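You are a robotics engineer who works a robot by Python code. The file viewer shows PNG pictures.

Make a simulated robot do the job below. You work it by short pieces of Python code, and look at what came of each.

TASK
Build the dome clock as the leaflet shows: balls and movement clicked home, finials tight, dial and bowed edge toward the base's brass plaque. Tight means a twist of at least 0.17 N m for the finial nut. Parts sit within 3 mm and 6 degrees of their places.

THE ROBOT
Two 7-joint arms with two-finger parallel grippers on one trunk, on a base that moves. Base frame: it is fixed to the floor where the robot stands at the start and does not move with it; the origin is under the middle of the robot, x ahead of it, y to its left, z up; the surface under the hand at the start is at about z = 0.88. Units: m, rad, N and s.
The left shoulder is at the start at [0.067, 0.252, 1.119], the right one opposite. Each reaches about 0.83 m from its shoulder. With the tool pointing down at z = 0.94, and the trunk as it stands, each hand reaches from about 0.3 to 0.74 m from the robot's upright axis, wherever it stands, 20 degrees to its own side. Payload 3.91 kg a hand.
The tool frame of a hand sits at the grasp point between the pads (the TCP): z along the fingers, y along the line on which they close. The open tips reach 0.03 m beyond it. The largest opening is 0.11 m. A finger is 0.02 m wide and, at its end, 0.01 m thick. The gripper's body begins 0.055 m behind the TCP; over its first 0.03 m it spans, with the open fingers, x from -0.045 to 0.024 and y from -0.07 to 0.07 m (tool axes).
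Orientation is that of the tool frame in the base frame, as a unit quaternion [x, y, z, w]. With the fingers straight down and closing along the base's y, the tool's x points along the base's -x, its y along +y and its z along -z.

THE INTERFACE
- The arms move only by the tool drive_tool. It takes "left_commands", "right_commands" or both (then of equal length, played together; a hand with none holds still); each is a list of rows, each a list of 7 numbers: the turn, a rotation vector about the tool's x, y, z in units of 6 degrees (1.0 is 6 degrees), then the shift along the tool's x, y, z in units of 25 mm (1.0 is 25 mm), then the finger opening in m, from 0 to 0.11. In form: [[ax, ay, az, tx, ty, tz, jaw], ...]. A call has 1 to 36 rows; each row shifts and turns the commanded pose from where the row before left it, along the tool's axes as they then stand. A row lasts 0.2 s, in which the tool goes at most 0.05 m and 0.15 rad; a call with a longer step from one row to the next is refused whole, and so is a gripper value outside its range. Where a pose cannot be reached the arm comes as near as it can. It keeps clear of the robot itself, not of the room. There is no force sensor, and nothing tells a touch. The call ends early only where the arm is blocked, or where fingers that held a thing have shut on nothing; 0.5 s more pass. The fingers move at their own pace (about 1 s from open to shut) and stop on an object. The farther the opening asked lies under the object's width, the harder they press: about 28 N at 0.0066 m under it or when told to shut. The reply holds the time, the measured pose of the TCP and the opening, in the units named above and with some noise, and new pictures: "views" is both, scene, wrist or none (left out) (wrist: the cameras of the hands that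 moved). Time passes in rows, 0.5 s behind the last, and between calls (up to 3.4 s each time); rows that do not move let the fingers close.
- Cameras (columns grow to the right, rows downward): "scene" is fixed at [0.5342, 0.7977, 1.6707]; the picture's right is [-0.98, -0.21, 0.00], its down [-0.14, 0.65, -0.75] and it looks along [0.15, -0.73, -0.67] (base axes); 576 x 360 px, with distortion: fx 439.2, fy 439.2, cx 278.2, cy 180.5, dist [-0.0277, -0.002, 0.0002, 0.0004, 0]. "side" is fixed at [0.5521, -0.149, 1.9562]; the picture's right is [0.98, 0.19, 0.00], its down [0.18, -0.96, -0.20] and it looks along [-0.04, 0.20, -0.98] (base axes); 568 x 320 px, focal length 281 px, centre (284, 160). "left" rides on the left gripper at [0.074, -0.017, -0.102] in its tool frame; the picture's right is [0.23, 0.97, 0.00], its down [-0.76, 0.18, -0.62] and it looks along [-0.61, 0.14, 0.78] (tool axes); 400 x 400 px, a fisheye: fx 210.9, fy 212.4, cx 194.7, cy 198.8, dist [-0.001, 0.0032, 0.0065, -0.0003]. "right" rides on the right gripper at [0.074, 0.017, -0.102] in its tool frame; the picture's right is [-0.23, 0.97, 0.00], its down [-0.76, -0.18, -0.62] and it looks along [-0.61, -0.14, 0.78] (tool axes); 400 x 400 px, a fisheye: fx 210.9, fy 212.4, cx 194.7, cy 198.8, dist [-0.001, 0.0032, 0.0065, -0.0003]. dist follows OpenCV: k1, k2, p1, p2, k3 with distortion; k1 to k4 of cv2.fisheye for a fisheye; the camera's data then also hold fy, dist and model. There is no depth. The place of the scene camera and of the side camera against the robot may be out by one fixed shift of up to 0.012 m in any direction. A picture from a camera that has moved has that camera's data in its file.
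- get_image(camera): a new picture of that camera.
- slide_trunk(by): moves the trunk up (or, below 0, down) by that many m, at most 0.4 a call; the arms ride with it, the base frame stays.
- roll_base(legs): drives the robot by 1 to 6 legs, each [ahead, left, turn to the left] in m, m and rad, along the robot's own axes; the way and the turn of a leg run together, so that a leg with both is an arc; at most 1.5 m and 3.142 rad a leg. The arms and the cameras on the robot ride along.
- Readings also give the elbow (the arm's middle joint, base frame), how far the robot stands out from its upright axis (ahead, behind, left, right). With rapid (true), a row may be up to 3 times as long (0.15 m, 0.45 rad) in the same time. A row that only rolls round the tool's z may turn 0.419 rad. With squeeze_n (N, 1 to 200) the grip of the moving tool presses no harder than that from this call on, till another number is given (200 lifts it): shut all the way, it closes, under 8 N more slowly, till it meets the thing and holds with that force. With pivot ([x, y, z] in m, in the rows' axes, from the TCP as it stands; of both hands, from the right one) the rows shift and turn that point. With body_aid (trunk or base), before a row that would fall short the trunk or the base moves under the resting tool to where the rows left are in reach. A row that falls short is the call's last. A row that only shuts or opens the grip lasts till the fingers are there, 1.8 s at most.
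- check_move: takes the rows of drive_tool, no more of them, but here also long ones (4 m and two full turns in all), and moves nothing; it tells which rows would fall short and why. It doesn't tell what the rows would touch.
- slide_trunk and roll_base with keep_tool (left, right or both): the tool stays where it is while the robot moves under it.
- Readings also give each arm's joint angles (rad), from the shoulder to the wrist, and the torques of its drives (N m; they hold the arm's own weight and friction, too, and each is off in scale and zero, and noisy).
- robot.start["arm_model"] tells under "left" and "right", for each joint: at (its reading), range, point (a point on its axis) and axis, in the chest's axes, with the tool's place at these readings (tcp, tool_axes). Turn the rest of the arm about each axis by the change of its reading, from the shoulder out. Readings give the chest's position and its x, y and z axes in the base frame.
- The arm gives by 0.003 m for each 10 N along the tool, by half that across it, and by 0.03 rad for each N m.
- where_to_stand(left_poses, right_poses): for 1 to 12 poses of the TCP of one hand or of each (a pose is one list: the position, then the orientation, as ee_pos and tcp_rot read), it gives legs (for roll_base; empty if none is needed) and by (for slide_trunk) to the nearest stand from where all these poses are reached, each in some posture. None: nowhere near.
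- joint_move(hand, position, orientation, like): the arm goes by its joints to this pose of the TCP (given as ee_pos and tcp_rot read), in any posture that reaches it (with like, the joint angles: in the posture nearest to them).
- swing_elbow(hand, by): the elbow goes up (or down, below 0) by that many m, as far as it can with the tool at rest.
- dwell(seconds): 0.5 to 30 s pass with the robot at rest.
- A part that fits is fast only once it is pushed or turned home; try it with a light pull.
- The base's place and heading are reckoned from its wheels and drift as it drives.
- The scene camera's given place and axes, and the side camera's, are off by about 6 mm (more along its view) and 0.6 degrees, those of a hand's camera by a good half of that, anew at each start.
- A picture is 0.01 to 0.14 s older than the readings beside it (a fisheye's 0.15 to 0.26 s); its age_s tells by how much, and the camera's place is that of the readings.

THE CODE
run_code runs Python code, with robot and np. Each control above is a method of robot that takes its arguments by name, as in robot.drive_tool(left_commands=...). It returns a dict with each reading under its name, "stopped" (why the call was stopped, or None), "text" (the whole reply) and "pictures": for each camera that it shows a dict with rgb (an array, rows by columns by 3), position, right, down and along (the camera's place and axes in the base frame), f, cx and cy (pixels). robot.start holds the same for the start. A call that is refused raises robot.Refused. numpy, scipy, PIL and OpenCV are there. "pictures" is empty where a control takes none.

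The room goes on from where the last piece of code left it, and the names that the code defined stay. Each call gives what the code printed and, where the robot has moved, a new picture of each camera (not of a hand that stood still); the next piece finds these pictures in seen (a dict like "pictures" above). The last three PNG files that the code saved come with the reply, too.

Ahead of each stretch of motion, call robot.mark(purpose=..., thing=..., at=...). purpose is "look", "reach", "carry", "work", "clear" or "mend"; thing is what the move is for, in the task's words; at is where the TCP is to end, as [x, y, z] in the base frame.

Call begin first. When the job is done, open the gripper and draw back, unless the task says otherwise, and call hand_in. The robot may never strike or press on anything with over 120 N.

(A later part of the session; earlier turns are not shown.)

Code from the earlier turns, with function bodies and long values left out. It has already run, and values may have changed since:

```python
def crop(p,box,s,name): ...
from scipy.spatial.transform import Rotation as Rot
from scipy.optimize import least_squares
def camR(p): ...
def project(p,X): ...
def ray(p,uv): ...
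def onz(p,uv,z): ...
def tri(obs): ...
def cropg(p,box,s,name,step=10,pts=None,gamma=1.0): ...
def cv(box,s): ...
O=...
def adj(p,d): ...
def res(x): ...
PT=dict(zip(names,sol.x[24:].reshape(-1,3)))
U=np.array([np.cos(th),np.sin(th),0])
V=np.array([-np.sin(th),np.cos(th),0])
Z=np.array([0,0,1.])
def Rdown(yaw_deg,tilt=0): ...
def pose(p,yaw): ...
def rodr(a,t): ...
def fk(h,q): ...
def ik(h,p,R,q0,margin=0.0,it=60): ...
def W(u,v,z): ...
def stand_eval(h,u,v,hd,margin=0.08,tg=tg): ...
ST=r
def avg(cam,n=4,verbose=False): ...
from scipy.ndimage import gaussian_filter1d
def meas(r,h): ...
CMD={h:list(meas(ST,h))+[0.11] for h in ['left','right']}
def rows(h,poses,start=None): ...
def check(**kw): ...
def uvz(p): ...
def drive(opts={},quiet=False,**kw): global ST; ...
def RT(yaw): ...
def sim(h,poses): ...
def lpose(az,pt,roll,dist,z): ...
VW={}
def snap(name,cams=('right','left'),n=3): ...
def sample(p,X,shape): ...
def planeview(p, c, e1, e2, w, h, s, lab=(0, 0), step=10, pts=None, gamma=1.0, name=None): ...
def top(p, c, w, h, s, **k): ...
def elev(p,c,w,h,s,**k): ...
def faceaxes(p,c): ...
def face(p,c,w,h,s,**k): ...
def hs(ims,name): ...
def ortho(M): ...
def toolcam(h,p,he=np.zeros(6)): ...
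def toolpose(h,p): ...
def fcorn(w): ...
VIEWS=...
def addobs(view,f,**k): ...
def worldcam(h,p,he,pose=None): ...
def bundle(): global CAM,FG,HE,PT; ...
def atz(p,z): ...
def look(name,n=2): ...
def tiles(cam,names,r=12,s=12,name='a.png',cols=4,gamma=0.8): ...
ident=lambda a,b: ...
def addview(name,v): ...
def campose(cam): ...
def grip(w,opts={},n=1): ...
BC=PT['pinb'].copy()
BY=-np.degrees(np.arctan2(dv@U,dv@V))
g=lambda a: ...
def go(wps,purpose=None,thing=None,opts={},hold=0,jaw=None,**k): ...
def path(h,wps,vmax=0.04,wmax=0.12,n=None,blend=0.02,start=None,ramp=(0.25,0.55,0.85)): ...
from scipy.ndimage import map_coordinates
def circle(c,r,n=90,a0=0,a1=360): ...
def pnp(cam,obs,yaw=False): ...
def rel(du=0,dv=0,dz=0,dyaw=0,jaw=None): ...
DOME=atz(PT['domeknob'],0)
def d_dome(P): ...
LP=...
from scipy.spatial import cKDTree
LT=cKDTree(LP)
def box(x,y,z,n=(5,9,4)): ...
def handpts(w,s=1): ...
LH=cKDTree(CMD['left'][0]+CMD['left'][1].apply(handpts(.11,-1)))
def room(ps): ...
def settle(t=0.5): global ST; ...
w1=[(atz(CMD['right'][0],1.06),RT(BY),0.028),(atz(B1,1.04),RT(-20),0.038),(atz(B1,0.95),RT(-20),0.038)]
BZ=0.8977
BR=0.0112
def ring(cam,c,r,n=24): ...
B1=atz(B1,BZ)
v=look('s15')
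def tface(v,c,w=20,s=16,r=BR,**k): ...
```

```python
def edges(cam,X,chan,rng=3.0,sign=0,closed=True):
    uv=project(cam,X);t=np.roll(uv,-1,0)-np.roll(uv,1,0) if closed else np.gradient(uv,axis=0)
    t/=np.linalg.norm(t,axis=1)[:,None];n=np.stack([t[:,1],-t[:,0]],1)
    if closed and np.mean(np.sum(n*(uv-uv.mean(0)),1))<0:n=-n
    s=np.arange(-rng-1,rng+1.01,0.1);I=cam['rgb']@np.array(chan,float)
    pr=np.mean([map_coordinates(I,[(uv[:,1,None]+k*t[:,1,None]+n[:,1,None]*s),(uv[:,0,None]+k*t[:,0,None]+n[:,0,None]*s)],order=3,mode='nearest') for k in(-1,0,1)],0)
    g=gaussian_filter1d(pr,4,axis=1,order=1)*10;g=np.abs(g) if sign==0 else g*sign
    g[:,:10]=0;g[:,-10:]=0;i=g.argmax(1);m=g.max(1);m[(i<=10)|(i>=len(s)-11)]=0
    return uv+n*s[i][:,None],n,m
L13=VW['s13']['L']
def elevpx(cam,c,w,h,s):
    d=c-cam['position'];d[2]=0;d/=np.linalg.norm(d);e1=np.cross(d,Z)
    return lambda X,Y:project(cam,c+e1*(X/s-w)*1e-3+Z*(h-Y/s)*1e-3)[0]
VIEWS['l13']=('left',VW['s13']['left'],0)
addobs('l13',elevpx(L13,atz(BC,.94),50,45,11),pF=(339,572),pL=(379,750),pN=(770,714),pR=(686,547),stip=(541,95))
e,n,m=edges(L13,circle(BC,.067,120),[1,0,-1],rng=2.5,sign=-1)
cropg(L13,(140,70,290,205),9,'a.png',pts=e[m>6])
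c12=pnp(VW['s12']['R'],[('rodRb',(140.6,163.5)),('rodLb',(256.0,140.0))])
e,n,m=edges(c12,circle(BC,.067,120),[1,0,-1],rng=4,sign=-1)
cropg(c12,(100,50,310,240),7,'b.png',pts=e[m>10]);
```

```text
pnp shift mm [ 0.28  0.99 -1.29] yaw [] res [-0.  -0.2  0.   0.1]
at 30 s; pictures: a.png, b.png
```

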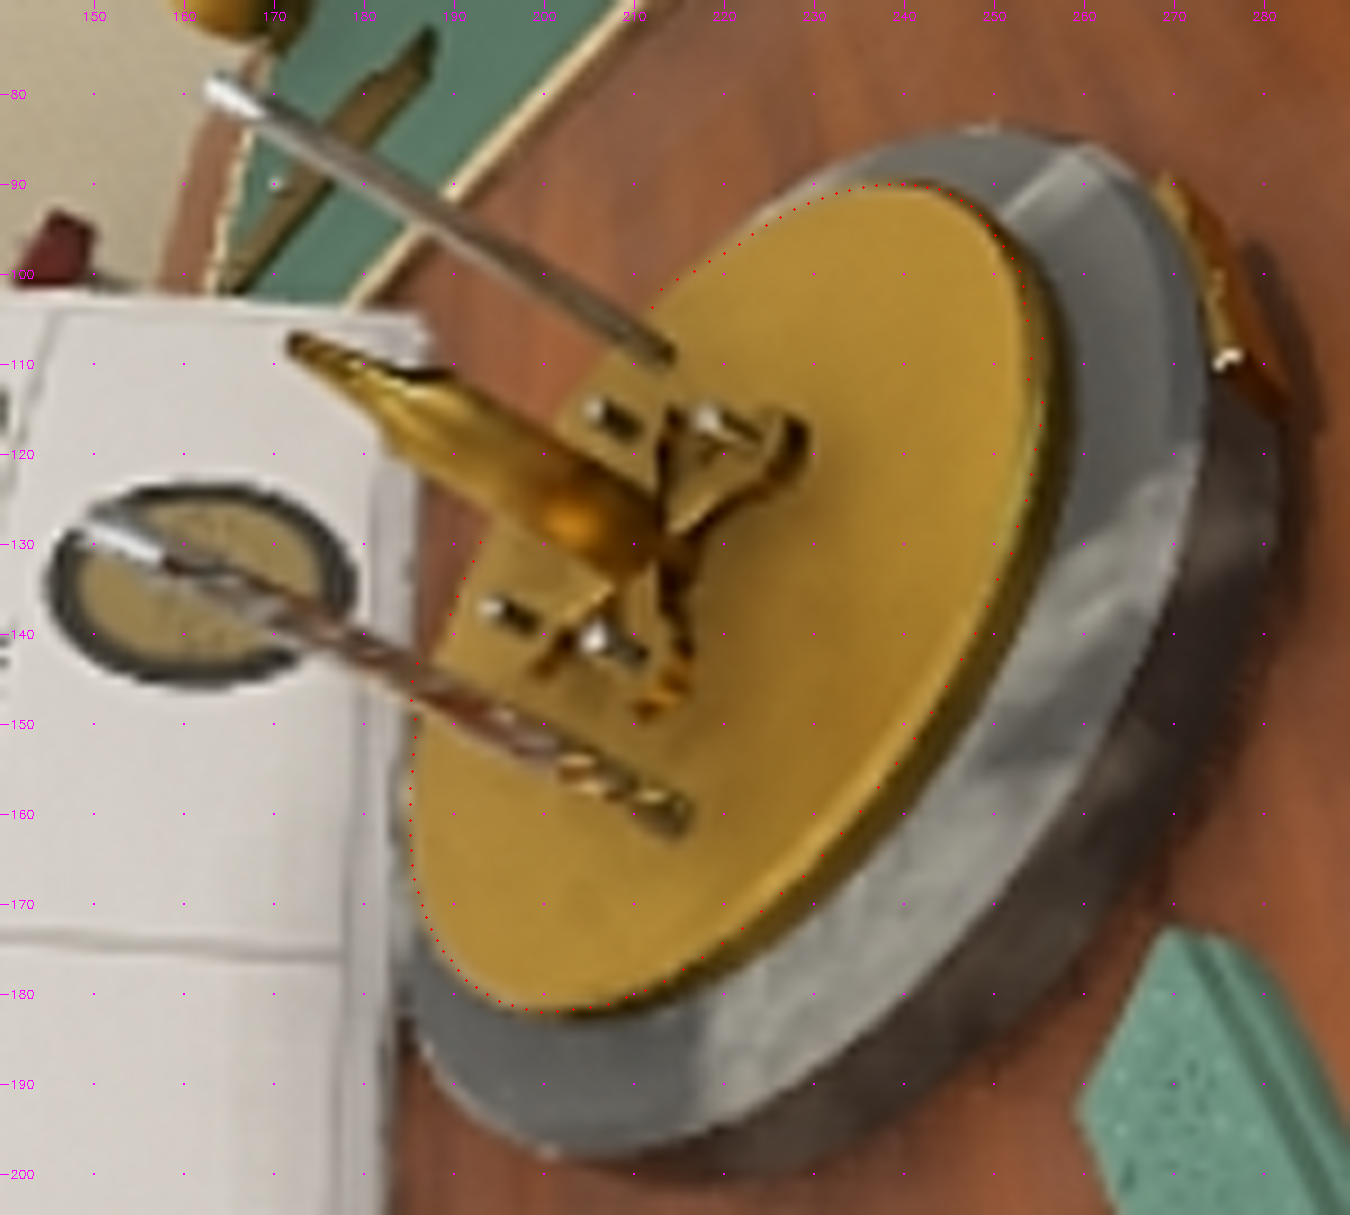

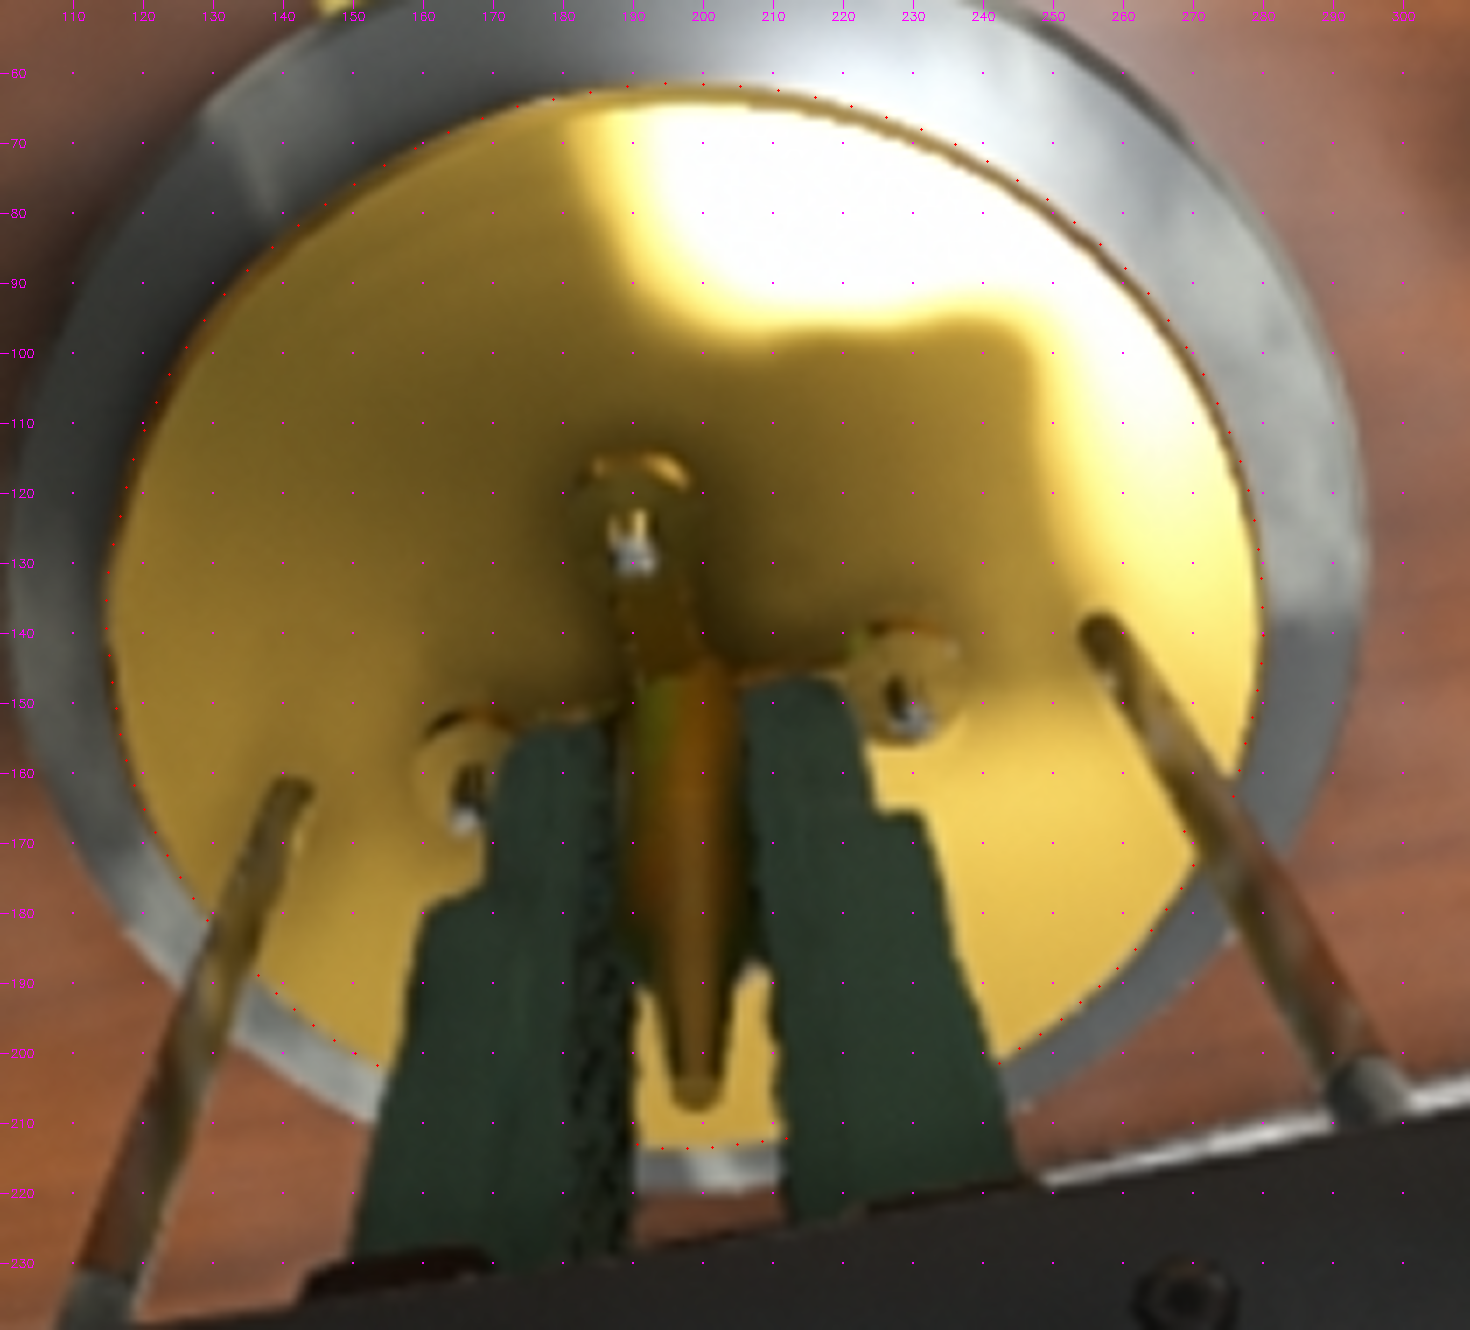

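```python
addobs('l13',cv((140,70),9),rodRb=(665,358),rodRt=(210,87),rodLb=(678,822),rodLt=(90,519))
addobs('r12',cv((100,50),7),rodRb=(292,795),rodLb=(1098,632),pN=(634,560),pL=(911,722),pR=(465,822),stip=(695,1090))
BC=W(.5473,.5181,.910)
def dirn(a): a=np.radians(a);return np.cos(a)*U+np.sin(a)*V
def wadj(p,d):
    q=dict(p);R=Rot.from_rotvec(d[3:6]);q['position']=p['position']+d[:3]
    for k in['right','down','along']:q[k]=R.apply(p[k])
    return q
c10=pnp(VW['s10']['R'],[(n,O[n]['r10']) for n in ['rodRb','rodLb','rodRt','rodLt']])
LC={'l13':L13,'r10':c10,'r12':c12}
ED={}
for k,c in LC.items():
    e,n,m=edges(c,circle(BC,.067,120),[1,0,-1],rng=2.5,sign=-1);ED[k]=(e,n,m>(6 if k=='l13' else 10))
def model(x,off):
    by,h,R,pr,pz,sy,tz=x[:7];M={}
    for n,a in [('L',90),('R',-90)]:M['rod%sb'%n]=BC+.048*dirn(by+a);M['rod%st'%n]=M['rod%sb'%n]+h*Z
    o=BC+W(off[0],off[1],0)
    for n,a in [('F',0),('L',90),('N',180),('R',-90)]:M['p'+n]=o+pr*dirn(sy+a)+pz*Z
    M['stip']=o+tz*Z;return M
def res(x):
    out=[x[7:11]/.0004]
    for i,(k,c) in enumerate(LC.items()):
        d=x[11+6*i:17+6*i];c=wadj(c,d);out+=[d[:3]/.003,d[3:]/(.004 if i==0 else .002)]
        M=model(x,x[7:9] if i==0 else x[9:11])
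        for n in M:
            if k in O[n]: out.append((project(c,M[n])[0]-O[n][k])/.3)
        e,n,m=ED[k];out.append((np.sum((project(c,circle(BC-.001*Z,x[2],120))-e)*n,1)/.6)[m])
    return np.concatenate(out)
s=least_squares(res,np.r_[BY,.0864,.067,.0244,.014,BY,.066,np.zeros(22)],loss='soft_l1',x_scale='jac')
print(s.x[:7],s.x[7:11],'\n',s.x[11:].reshape(3,6),np.std(s.fun))
BM=s.x[:7].copy();M=model(s.x,s.x[7:9]);PT.update(M);BY=BM[0];SY=BM[5]
CAM['l3']=wadj(L13,s.x[11:17])
for n in M:print(n,np.round(uvz(M[n])*1e3,1),np.round(project(CAM['l3'],M[n])[0]-O[n]['l13'],2))
for i,k in [(1,'s10'),(2,'s12')]:
    p,R=campose(wadj(list(LC.values())[i],s.x[11+6*i:17+6*i]));print(k,uvz(p),uvz(p-VW[k]['pose'][0]),uvz(p-VW[k]['cmd']['right'][0]))
```

```text
pnp shift mm [ 0.54 -0.07  1.76] yaw [] res [ 0.3 -0.2  0.2  0.1 -0.2 -0.1 -0.1  0.1]
[-0.4617  0.0881  0.0685  0.0241  0.0169  0.1976  0.0671] [-0.0002 -0.0002 -0.0004 -0.0001] 
 [[-0.0014  0.0005  0.0047  0.0139  0.0022  0.0003]
 [-0.0008 -0.      0.0021 -0.0005 -0.0015 -0.0002]
 [-0.0008 -0.0009  0.0022  0.0021  0.0003 -0.0001]] 0.72470521568817
rodLb [547.7 566.1 910. ] [0.86 0.5 ]
rodLt [547.7 566.1 998.1] [0.08 0.61]
rodRb [546.9 470.1 910. ] [0.08 0.82]
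rodRt [546.9 470.1 998.1] [-0.54 -0.23]
pF [571.2 518.  926.9] [-0.01 -0.01]
pL [547.  542.  926.9] [0.13 0.06]
pN [523.  517.8 926.9] [0.07 0.07]
pR [547.2 493.8 926.9] [-0.36  0.14]
stip [547.1 517.9 977.1] [ 0.03 -0.03]
s10 [0.5475 0.5181 0.9915] [-0.     -0.0004  0.004 ] [0.0002 0.     0.0025]
s12 [0.5477 0.5179 0.9586] [-0.0002  0.      0.0008] [ 0.0009 -0.0002  0.0016]
at 30 s; pictures: none, as the robot has not moved
```

```python
ED['l13']=(ED['l13'][0],ED['l13'][1],ED['l13'][2]&False)
s=least_squares(res,np.r_[BY,.0864,.067,.0244,.014,BY,.066,np.zeros(22)],loss='soft_l1',x_scale='jac')
print(s.x[:7],s.x[7:11],'\n',s.x[11:].reshape(3,6),np.std(s.fun))
BM=s.x[:7].copy();M=model(s.x,s.x[7:9]);PT.update(M);BY=BM[0];SY=BM[5]
CAM['l3']=wadj(L13,s.x[11:17])
for n in M:print(n,np.round(uvz(M[n])*1e3,1),np.round(project(CAM['l3'],M[n])[0]-O[n]['l13'],2))
def discfit(v,show=None,obs=[]):
    cam=v['R'];x=np.zeros(3)
    for rng in [5,2.5,1.5]:
        c=wadj(cam,np.r_[x,0,0,0]);X=circle(BC-.001*Z,BM[2],150)
        out=np.sum((X-BC)[:,:2]*(c['position']-X)[:,:2],1)>0;X[out,2]=BC[2]-.004
        e,n,m=edges(c,X,[1,0,-1],rng=rng,sign=-1)
        col=lambda uv:np.stack([map_coordinates(cam['rgb'][...,k],[uv[:,1],uv[:,0]],order=1) for k in range(3)],1)
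        ci,co=col(e-2*n),col(e+3*n)
        ok=(m>8)&(np.abs(co[:,0]-co[:,1])<0.12*co[:,1]+3)&(co.mean(1)>40)
        def f(x):
            c=wadj(cam,np.r_[x,0,0,0])
            return np.r_[np.sum((project(c,X)-e)*n,1)[ok],np.ravel([2*(project(c,PT[k])[0]-uv) for k,uv in obs])]
        s=least_squares(f,x,loss='cauchy',f_scale=0.4,x_scale=1e-3);x=s.x
    c=wadj(cam,np.r_[x,0,0,0]);p,R=campose(c);v['F']=c;v['fp']=(p,R)
    print('discfit n',ok.sum(),'rms',round(np.std(s.fun),2),'tool',np.round(uvz(p)*1e3,2),'minus cmd',np.round(uvz(p-v['cmd']['right'][0])*1e3,2))
    if show: cropg(c,(80,20,330,240),6,show,pts=np.r_[e[ok],project(c,[PT[k] for k in M])],gamma=0.8)
    return p,R
for k in ['s10','s11','s12']:discfit(VW[k])
T=PT['pF']
w=[(atz(CMD['right'][0],1.045),RT(-20),0),(atz(T,1.055),RT(0),0),(atz(T,0.963),RT(0),0)]
room(path('right',w))
go(w,'carry','ball',blend=0.012,vmax=0.036);settle()
v=look('s16');discfit(v,'a.png')
def fingerpts(p,R,w): return p+R.apply([[x,y*(w/2+d),z] for x in(-.0096,.0096) for y in(-1,1) for d in (.0012,.0105) for z in(.03,.02,.01)])
def lview(v,c,name='b.png',extra=[],w=40,h=30,s=14):
    p,R=v['fp'];return elev(v['L'],c,w,h,s,name=name,step=5,gamma=0.7,pts=np.r_[[PT[k] for k in M],fingerpts(p,R,v['st']['right_gripper_width']),np.reshape(extra,(-1,3))])
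bt=np.array([.0004,0,.0222]);bc=v['fp'][0]+v['fp'][1].apply(bt);print('ball-peg',np.round(uvz(bc-T)*1e3,2))
lview(v,atz(T,.935),extra=ring(v['L'],bc,.011));tface(v,bt,r=.011,name='c.png',gamma=.6);
```

```text
[-0.4993  0.0872  0.0682  0.0241  0.016   0.2274  0.0662] [-0.     -0.     -0.     -0.0002] 
 [[-0.0018  0.0025  0.001   0.0017 -0.0006  0.0011]
 [-0.0009 -0.      0.001  -0.0014 -0.0037 -0.0002]
 [-0.0005 -0.0011  0.0014  0.0017  0.     -0.0002]] 0.5872580111297827
rodLb [547.7 566.1 910. ] [ 0.13 -0.14]
rodLt [547.7 566.1 997.2] [-0.12  0.  ]
rodRb [546.9 470.1 910. ] [0.07 0.59]
rodRt [546.9 470.1 997.2] [-0.04 -0.16]
pF [571.4 518.2 926. ] [0.11 0.03]
pL [547.2 542.2 926. ] [ 0.   -0.05]
pN [523.1 518.  926. ] [ 0.01 -0.  ]
pR [547.4 494.  926. ] [-0.18  0.21]
stip [547.3 518.1 976.2] [ 0.02 -0.11]
discfit n 113 rms 0.28 tool [548.03 518.04 990.76] minus cmd [ 0.75 -0.08  1.76]
discfit n 115 rms 0.23 tool [548.58 518.18 961.88] minus cmd [ 1.29  0.07 -0.12]
discfit n 114 rms 0.21 tool [547.98 517.92 957.85] minus cmd [ 1.19 -0.19  0.85]
room: hand-dome, arm-dome, hand-leaflet, arm-leaflet, lefthand, -ik, q7 margin [ 0.0298  0.0436  0.0889  0.1423  0.0422 -0.0001  0.7405]
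every row is in reach
right t 33.6 stop None uvz [0.5725 0.5174 0.9628] err mm [ 1.1 -0.8 -0.2] deg [-0.02  0.11  0.11] jaw 0.0208 
  q [1.782, -0.007, -1.772, 1.091, 1.628, -1.375, 1.429] tau [23.5, -0.49, 7.85, -0.27, -0.12, 0.12, -0.03] elbow [0.5008 0.225  1.2111] chest [0.1952, 0.2682, 1.2351]
settled err mm [ 1.1 -0.8  0.2] jaw 0.0208 tau [23.7, 0.35, 7.56, -0.11, 0.01, 0.07, 0.06]
s16 cam-pose err [ 0.9  1.6 -0.2] [-0.18  0.16 -0.  ] left cam moved [ 0.1 -0.8 -0.4] [ 0.07 -0.01 -0.03] left ee [-1.1  0.  -0.2]
discfit n 124 rms 0.38 tool [572.5  518.25 962.92] minus cmd [ 1.12  0.07 -0.08]
ball-peg [ 0.66  0.03 14.71]
at 34 s; pictures: scene, right, side, a.png, b.png, c.png
```

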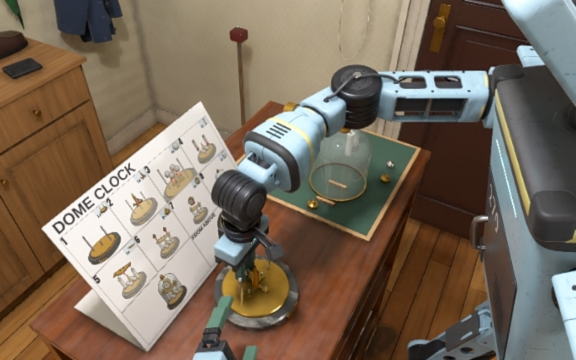

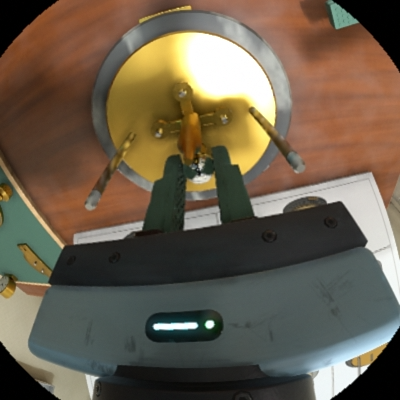

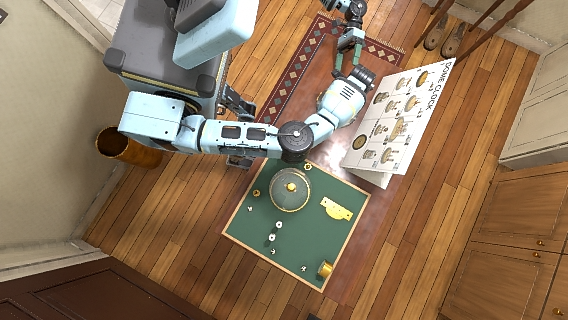

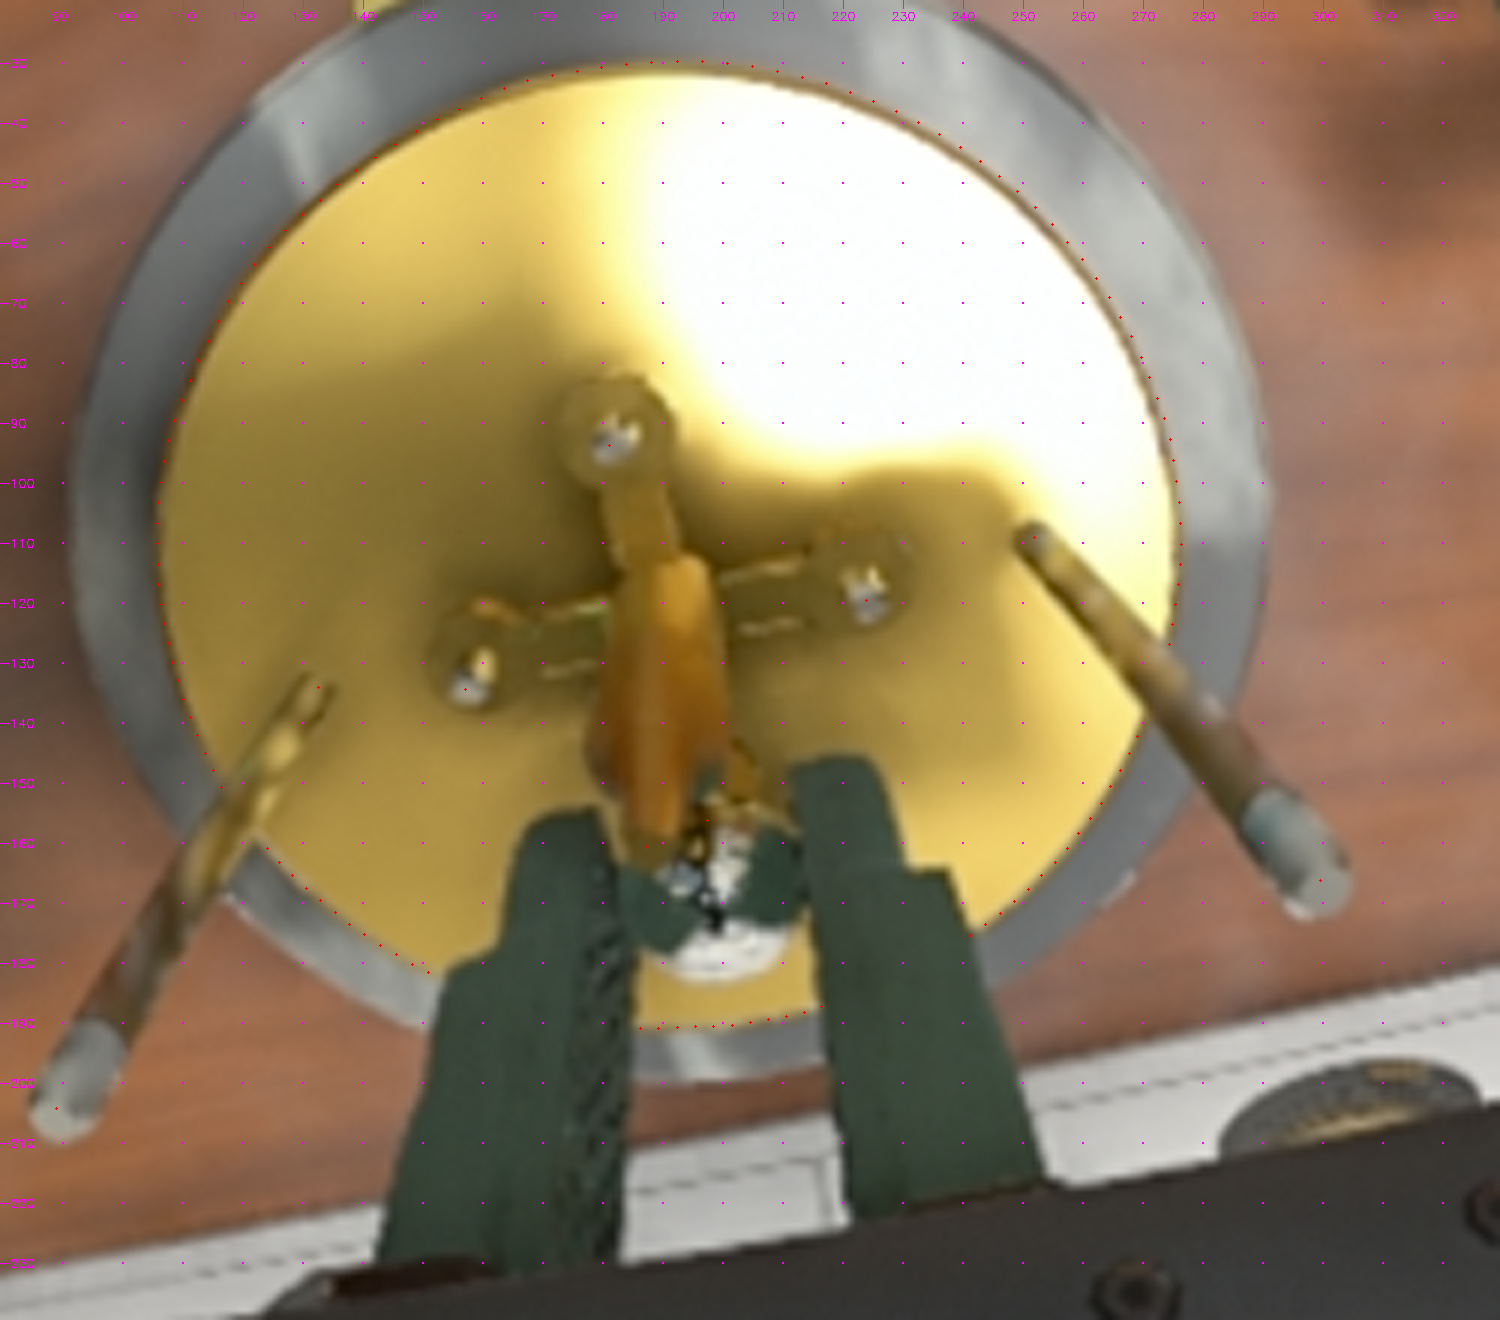

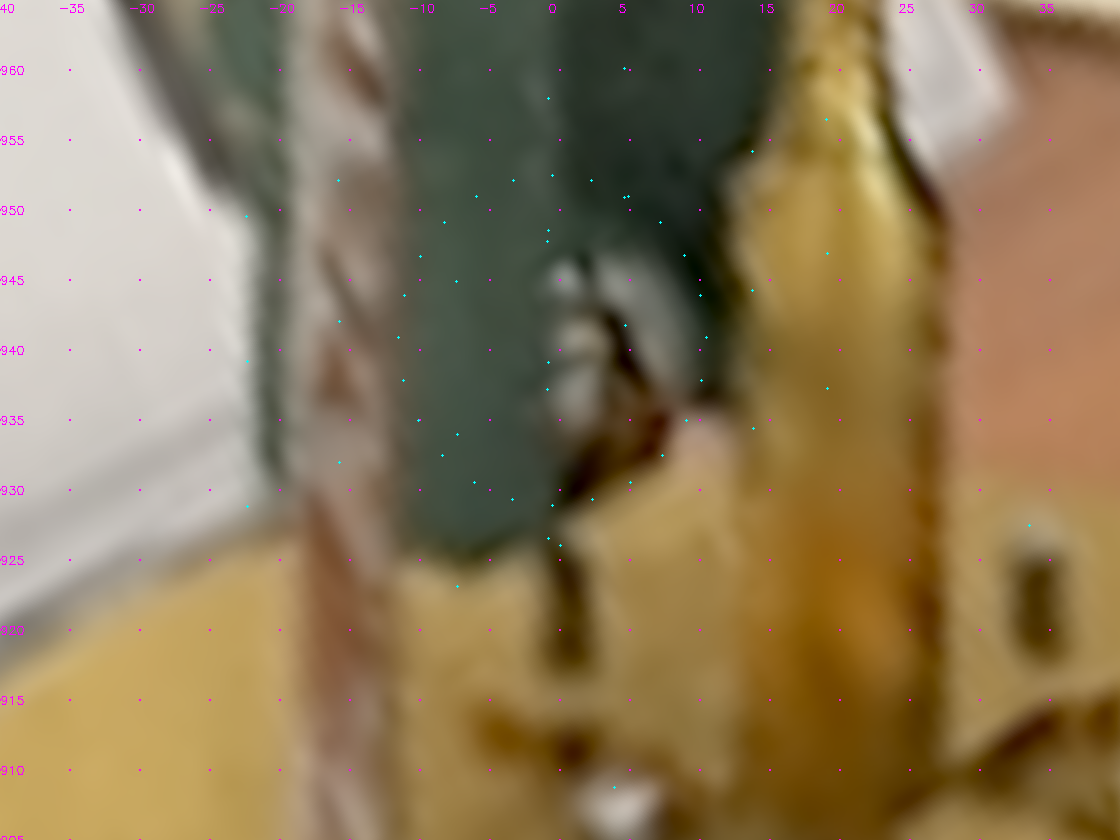

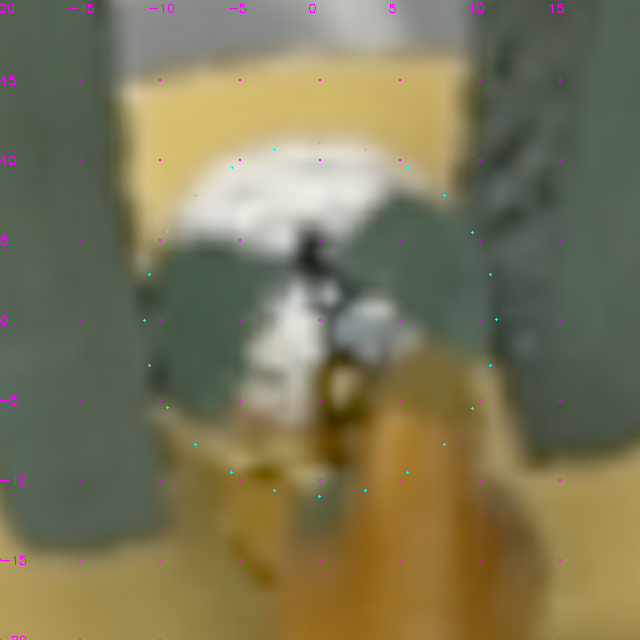

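```python
def force(st,ref):
    Rc=np.array(st['chest axes']).T;x,R,pts,axs=fk('right',st['right_joint angles'])
    J=np.cross(axs,x-pts);d=np.array(st['right_joint torques'])-np.array(ref['right_joint torques']);w=1/np.array([.7,.7,.4,.3,.08,.08,.03])
    return np.round(uvz(Rc@np.linalg.lstsq(J*w[:,None],-d*w,rcond=None)[0]),1)
REF=dict(ST)
go([rel(-0.9,0,-3),rel(-0.9,0,-12)],'work','ball',n=4,blend=0);settle()
v=look('s17');discfit(v);print('force',force(ST,REF))
bc=v['fp'][0]+v['fp'][1].apply(bt);print('ball-peg',np.round(uvz(bc-T)*1e3,2))
hs([lview(v,atz(T,.93),extra=ring(v['L'],bc,.011),name=None,s=11),tface(v,bt,r=.011,gamma=.6)],'a.png')
```

```text
right t 35.1 stop None uvz [0.5716 0.5179 0.9513] err mm [ 1.1 -0.3  0.3] deg [-0.02  0.11  0.11] jaw 0.0208 
  q [1.765, -0.01, -1.778, 1.087, 1.616, -1.363, 1.431] tau [22.94, -0.9, 7.06, -0.43, -0.07, 0.12, -0.05] elbow [0.5003 0.2254 1.2051] chest [0.1953, 0.2683, 1.2351]
settled err mm [ 1.  -0.3  0.3] jaw 0.0208 tau [22.95, -0.24, 7.13, -0.18, 0.02, 0.07, 0.02]
s17 cam-pose err [0.9 1.3 1.1] [-0.12  0.1   0.02] left cam moved [ 0.1 -0.9 -0.3] [ 0.07 -0.02 -0.04] left ee [-1.  -0.1 -0.2]
discfit n 124 rms 0.39 tool [571.18 518.08 951.64] minus cmd [ 0.69 -0.1   0.64]
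force [ 0.1 -0.1  1.5]
ball-peg [-0.64 -0.15  3.43]
at 36 s; pictures: scene, right, side, a.png
```

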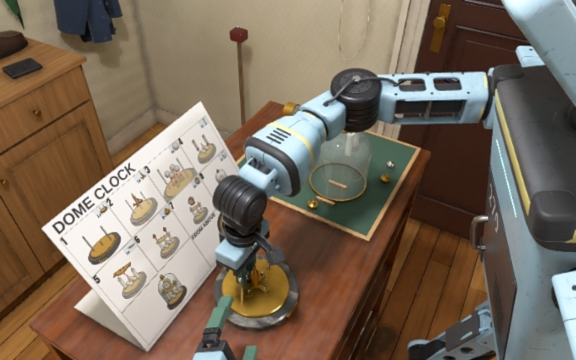

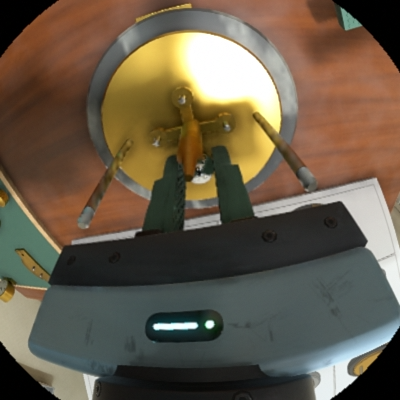

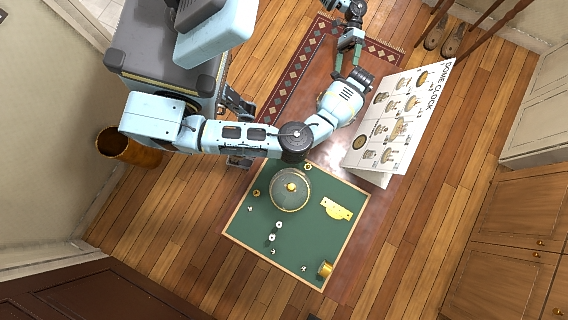

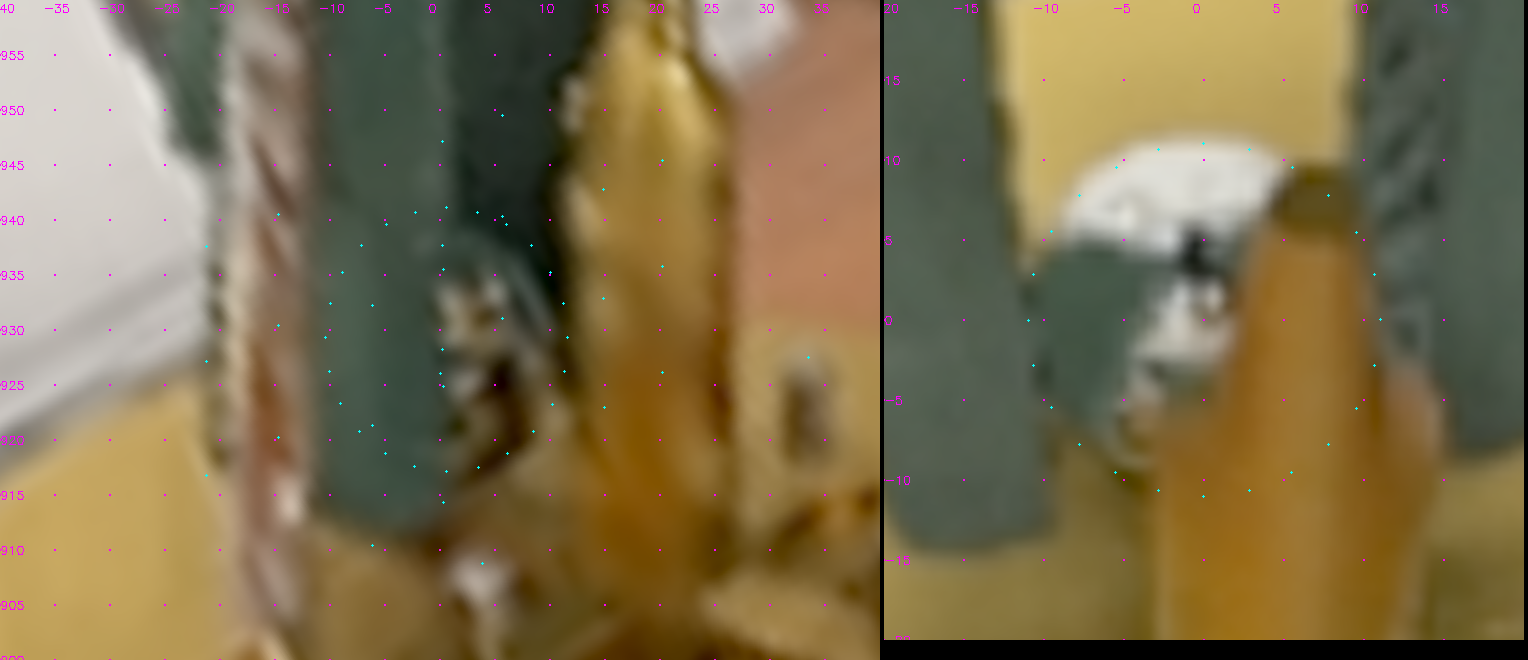

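```python
def report(name,T,bt):
    v=look(name);discfit(v);print('force',force(ST,REF))
    bc=v['fp'][0]+v['fp'][1].apply(bt);print('ball-peg',np.round(uvz(bc-T)*1e3,2))
    hs([lview(v,atz(T,.93),extra=ring(v['L'],bc,.011),name=None,s=11),tface(v,bt,r=.011,gamma=.6)],'a.png');return v
go([rel(0.3,0,-9)],'work','ball',n=4);settle()
v=report('s18',T,bt)
```

```text
right t 36.7 stop None uvz [0.571  0.5166 0.9482] err mm [ 0.2 -1.5  6.2] deg [0.09 0.13 0.11] jaw 0.0209 
  q [1.754, -0.012, -1.777, 1.079, 1.607, -1.358, 1.426] tau [16.66, 0.36, 3.7, -0.19, -0.16, 0.16, 0.04] elbow [0.4985 0.2229 1.2024] chest [0.1942, 0.2669, 1.2353]
settled err mm [ 0.2 -1.5  6.2] jaw 0.0208 tau [16.74, 0.53, 3.83, 0.34, -0.19, 0.13, 0.02]
s18 cam-pose err [ 0.1 -0.2  6.1] [ 0.04 -0.08  0.05] left cam moved [-2.  -1.4 -0.9] [ 0.05  0.07 -0.04] left ee [-2.6  0.  -0.8]
discfit n 125 rms 0.35 tool [570.95 518.44 947.93] minus cmd [0.16 0.26 5.93]
force [-0.7 -0.3 14. ]
ball-peg [-0.85  0.28 -0.28]
at 37 s; pictures: scene, right, side, a.png
```

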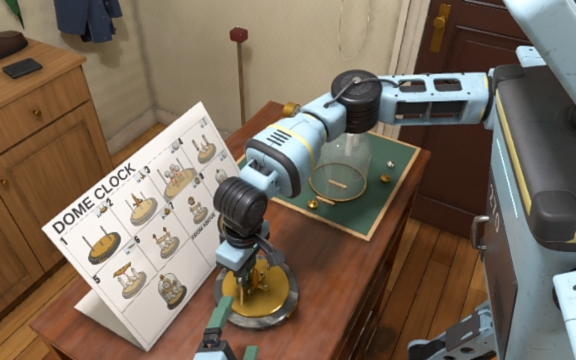

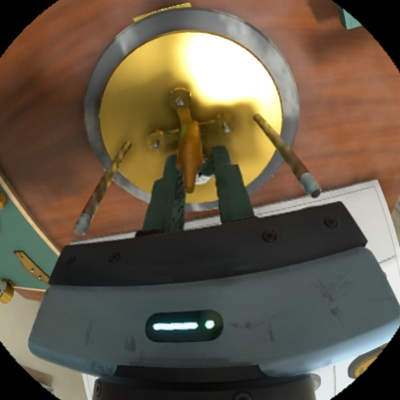

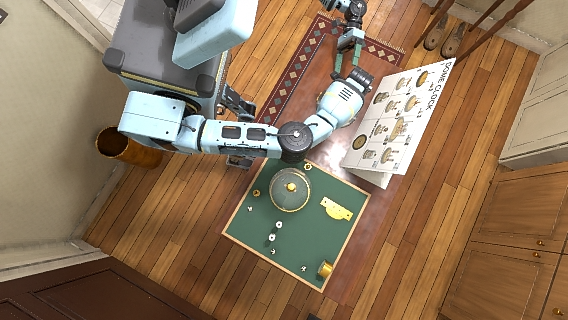

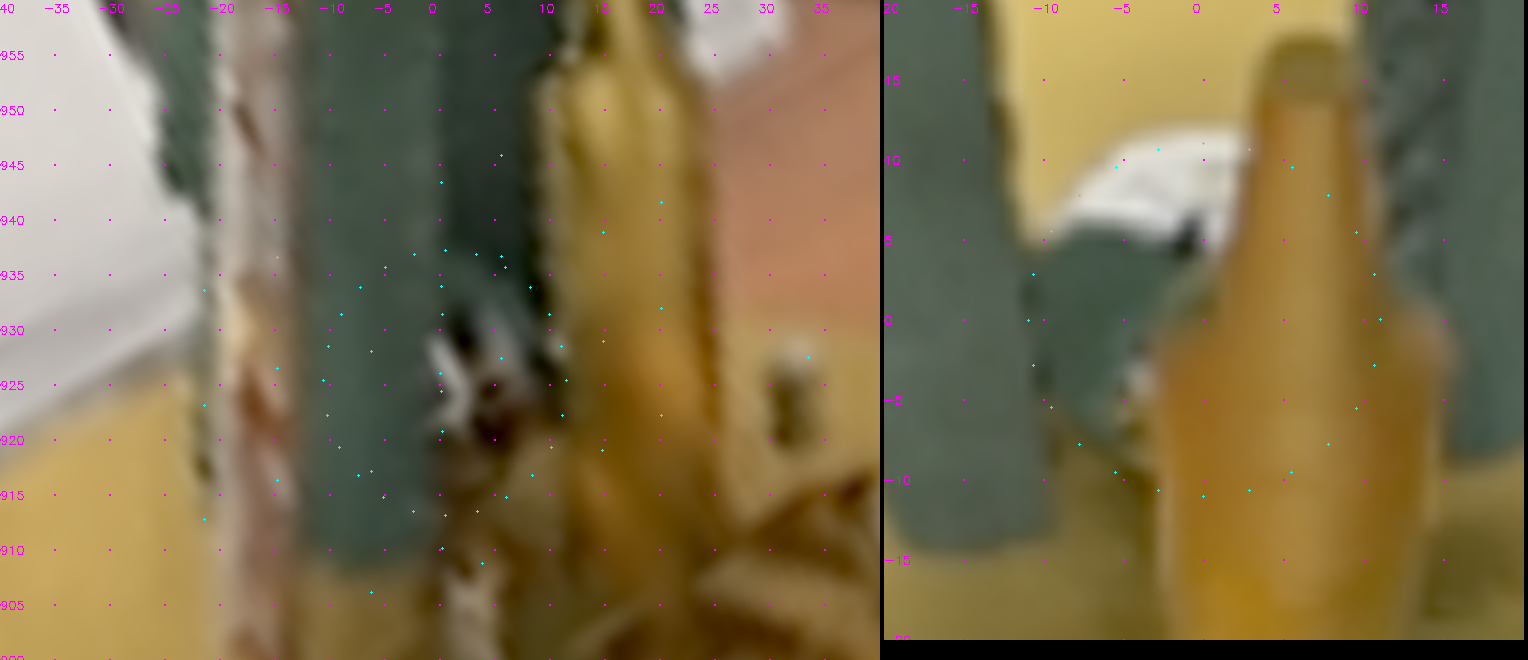

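```python
go([rel(0.3,0,-3.5)],'work','ball',n=2);settle()
v=report('s19',T,bt)
```

```text
right t 37.9 stop None uvz [0.5717 0.5172 0.9443] err mm [ 0.6 -1.   5.8] deg [0.09 0.13 0.11] jaw 0.0211 
  q [1.749, -0.014, -1.778, 1.073, 1.604, -1.353, 1.424] tau [16.05, 0.97, 3.73, -0.07, -0.22, 0.2, 0.07] elbow [0.4982 0.2254 1.2012] chest [0.1942, 0.2669, 1.2352]
settled err mm [ 0.6 -1.1  5.8] jaw 0.0207 tau [16.45, 0.13, 3.7, -0.25, -0.2, 0.17, -0.01]
s19 cam-pose err [-0.7  1.3  6.1] [-0.   -0.01  0.12] left cam moved [-2.  -1.3 -0.4] [ 0.05  0.04 -0.04] left ee [-2.8  0.5 -1. ]
discfit n 127 rms 0.34 tool [571.46 518.53 944.82] minus cmd [0.37 0.34 6.32]
force [-1.1 -0.5 14.6]
ball-peg [-0.36  0.36 -3.39]
at 38 s; pictures: scene, right, side, a.png
```

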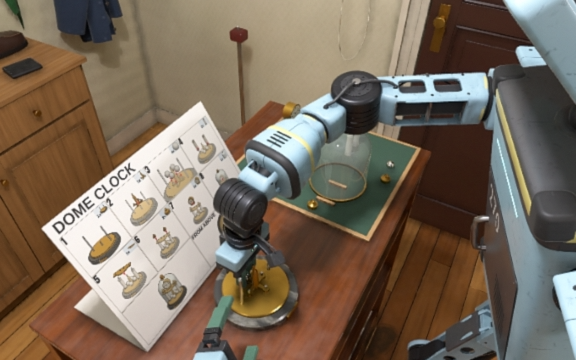

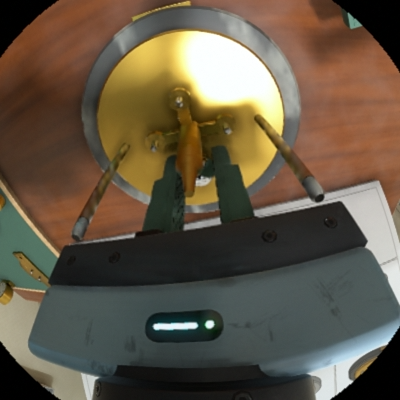

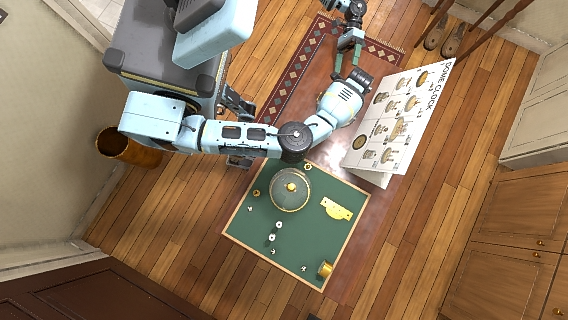

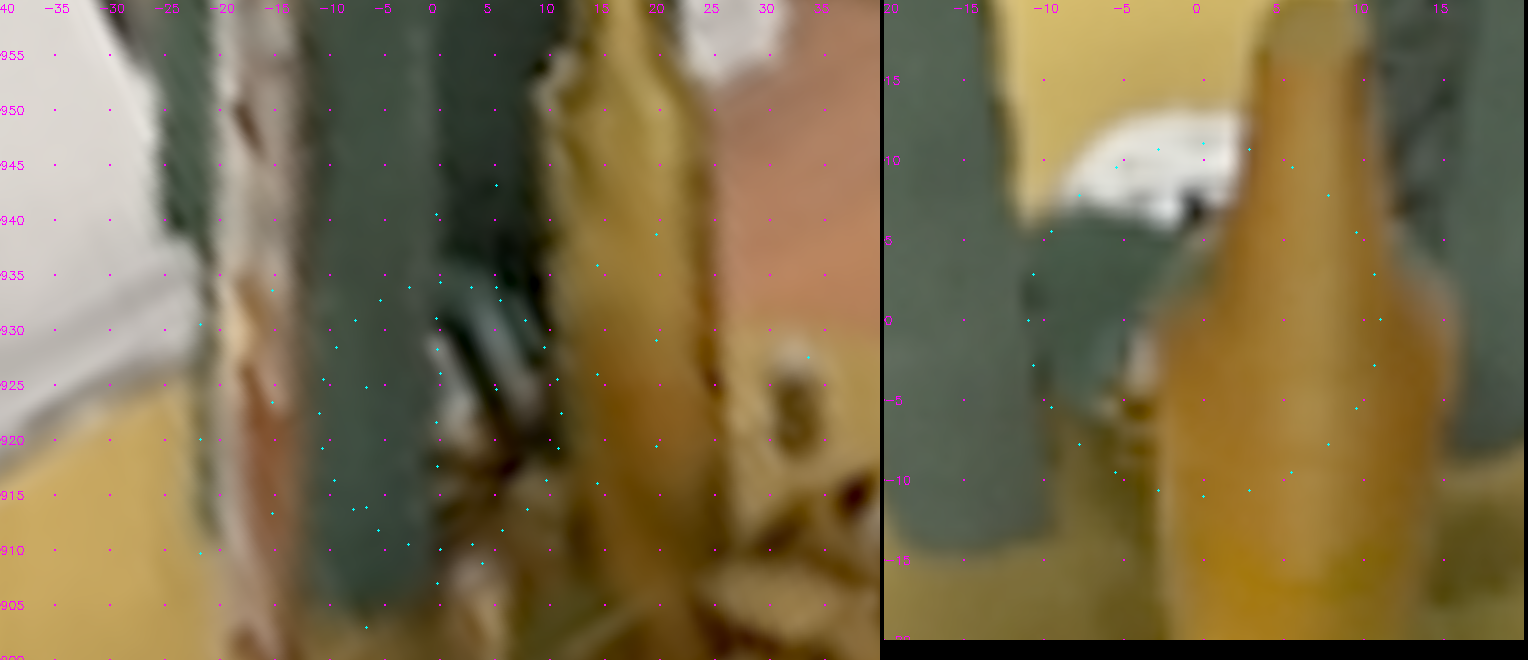

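```python
go([rel(-0.4,0,10.5)],'work','ball',n=3);settle()
bt2=np.array([.0003,0,.0185])
v=report('s20',T,bt2)
hs([elev(VW[k]['L'],atz(BC,.94),36,45,9,gamma=.7,pts=[PT[n] for n in M]) for k in ['s13','s20']],'b.png')
```

```text
right t 39.4 stop None uvz [0.571  0.519  0.9476] err mm [ 0.4  0.8 -1.4] deg [-0.04  0.23  0.11] jaw 0.0207 
  q [1.756, -0.012, -1.773, 1.082, 1.606, -1.363, 1.429] tau [22.82, -0.48, 7.4, -0.58, -0.1, 0.1, -0.06] elbow [0.5025 0.225  1.1995] chest [0.1947, 0.2678, 1.2353]
settled err mm [ 0.5  0.7 -1.3] jaw 0.0207 tau [24.16, -0.81, 7.74, -0.57, -0.13, 0.09, -0.03]
s20 cam-pose err [ 0.8  0.2 -0.4] [-0.17  0.2   0.07] left cam moved [-1.3  0.3  0.3] [ 0.05  0.01 -0.06] left ee [-1.4  1.8 -0.2]
discfit n 124 rms 0.35 tool [571.5  518.42 948.73] minus cmd [ 0.81  0.24 -0.27]
force [-0.7 -0.2 -0.7]
ball-peg [-0.24  0.19  4.22]
at 40 s; pictures: scene, right, side, a.png, b.png
```

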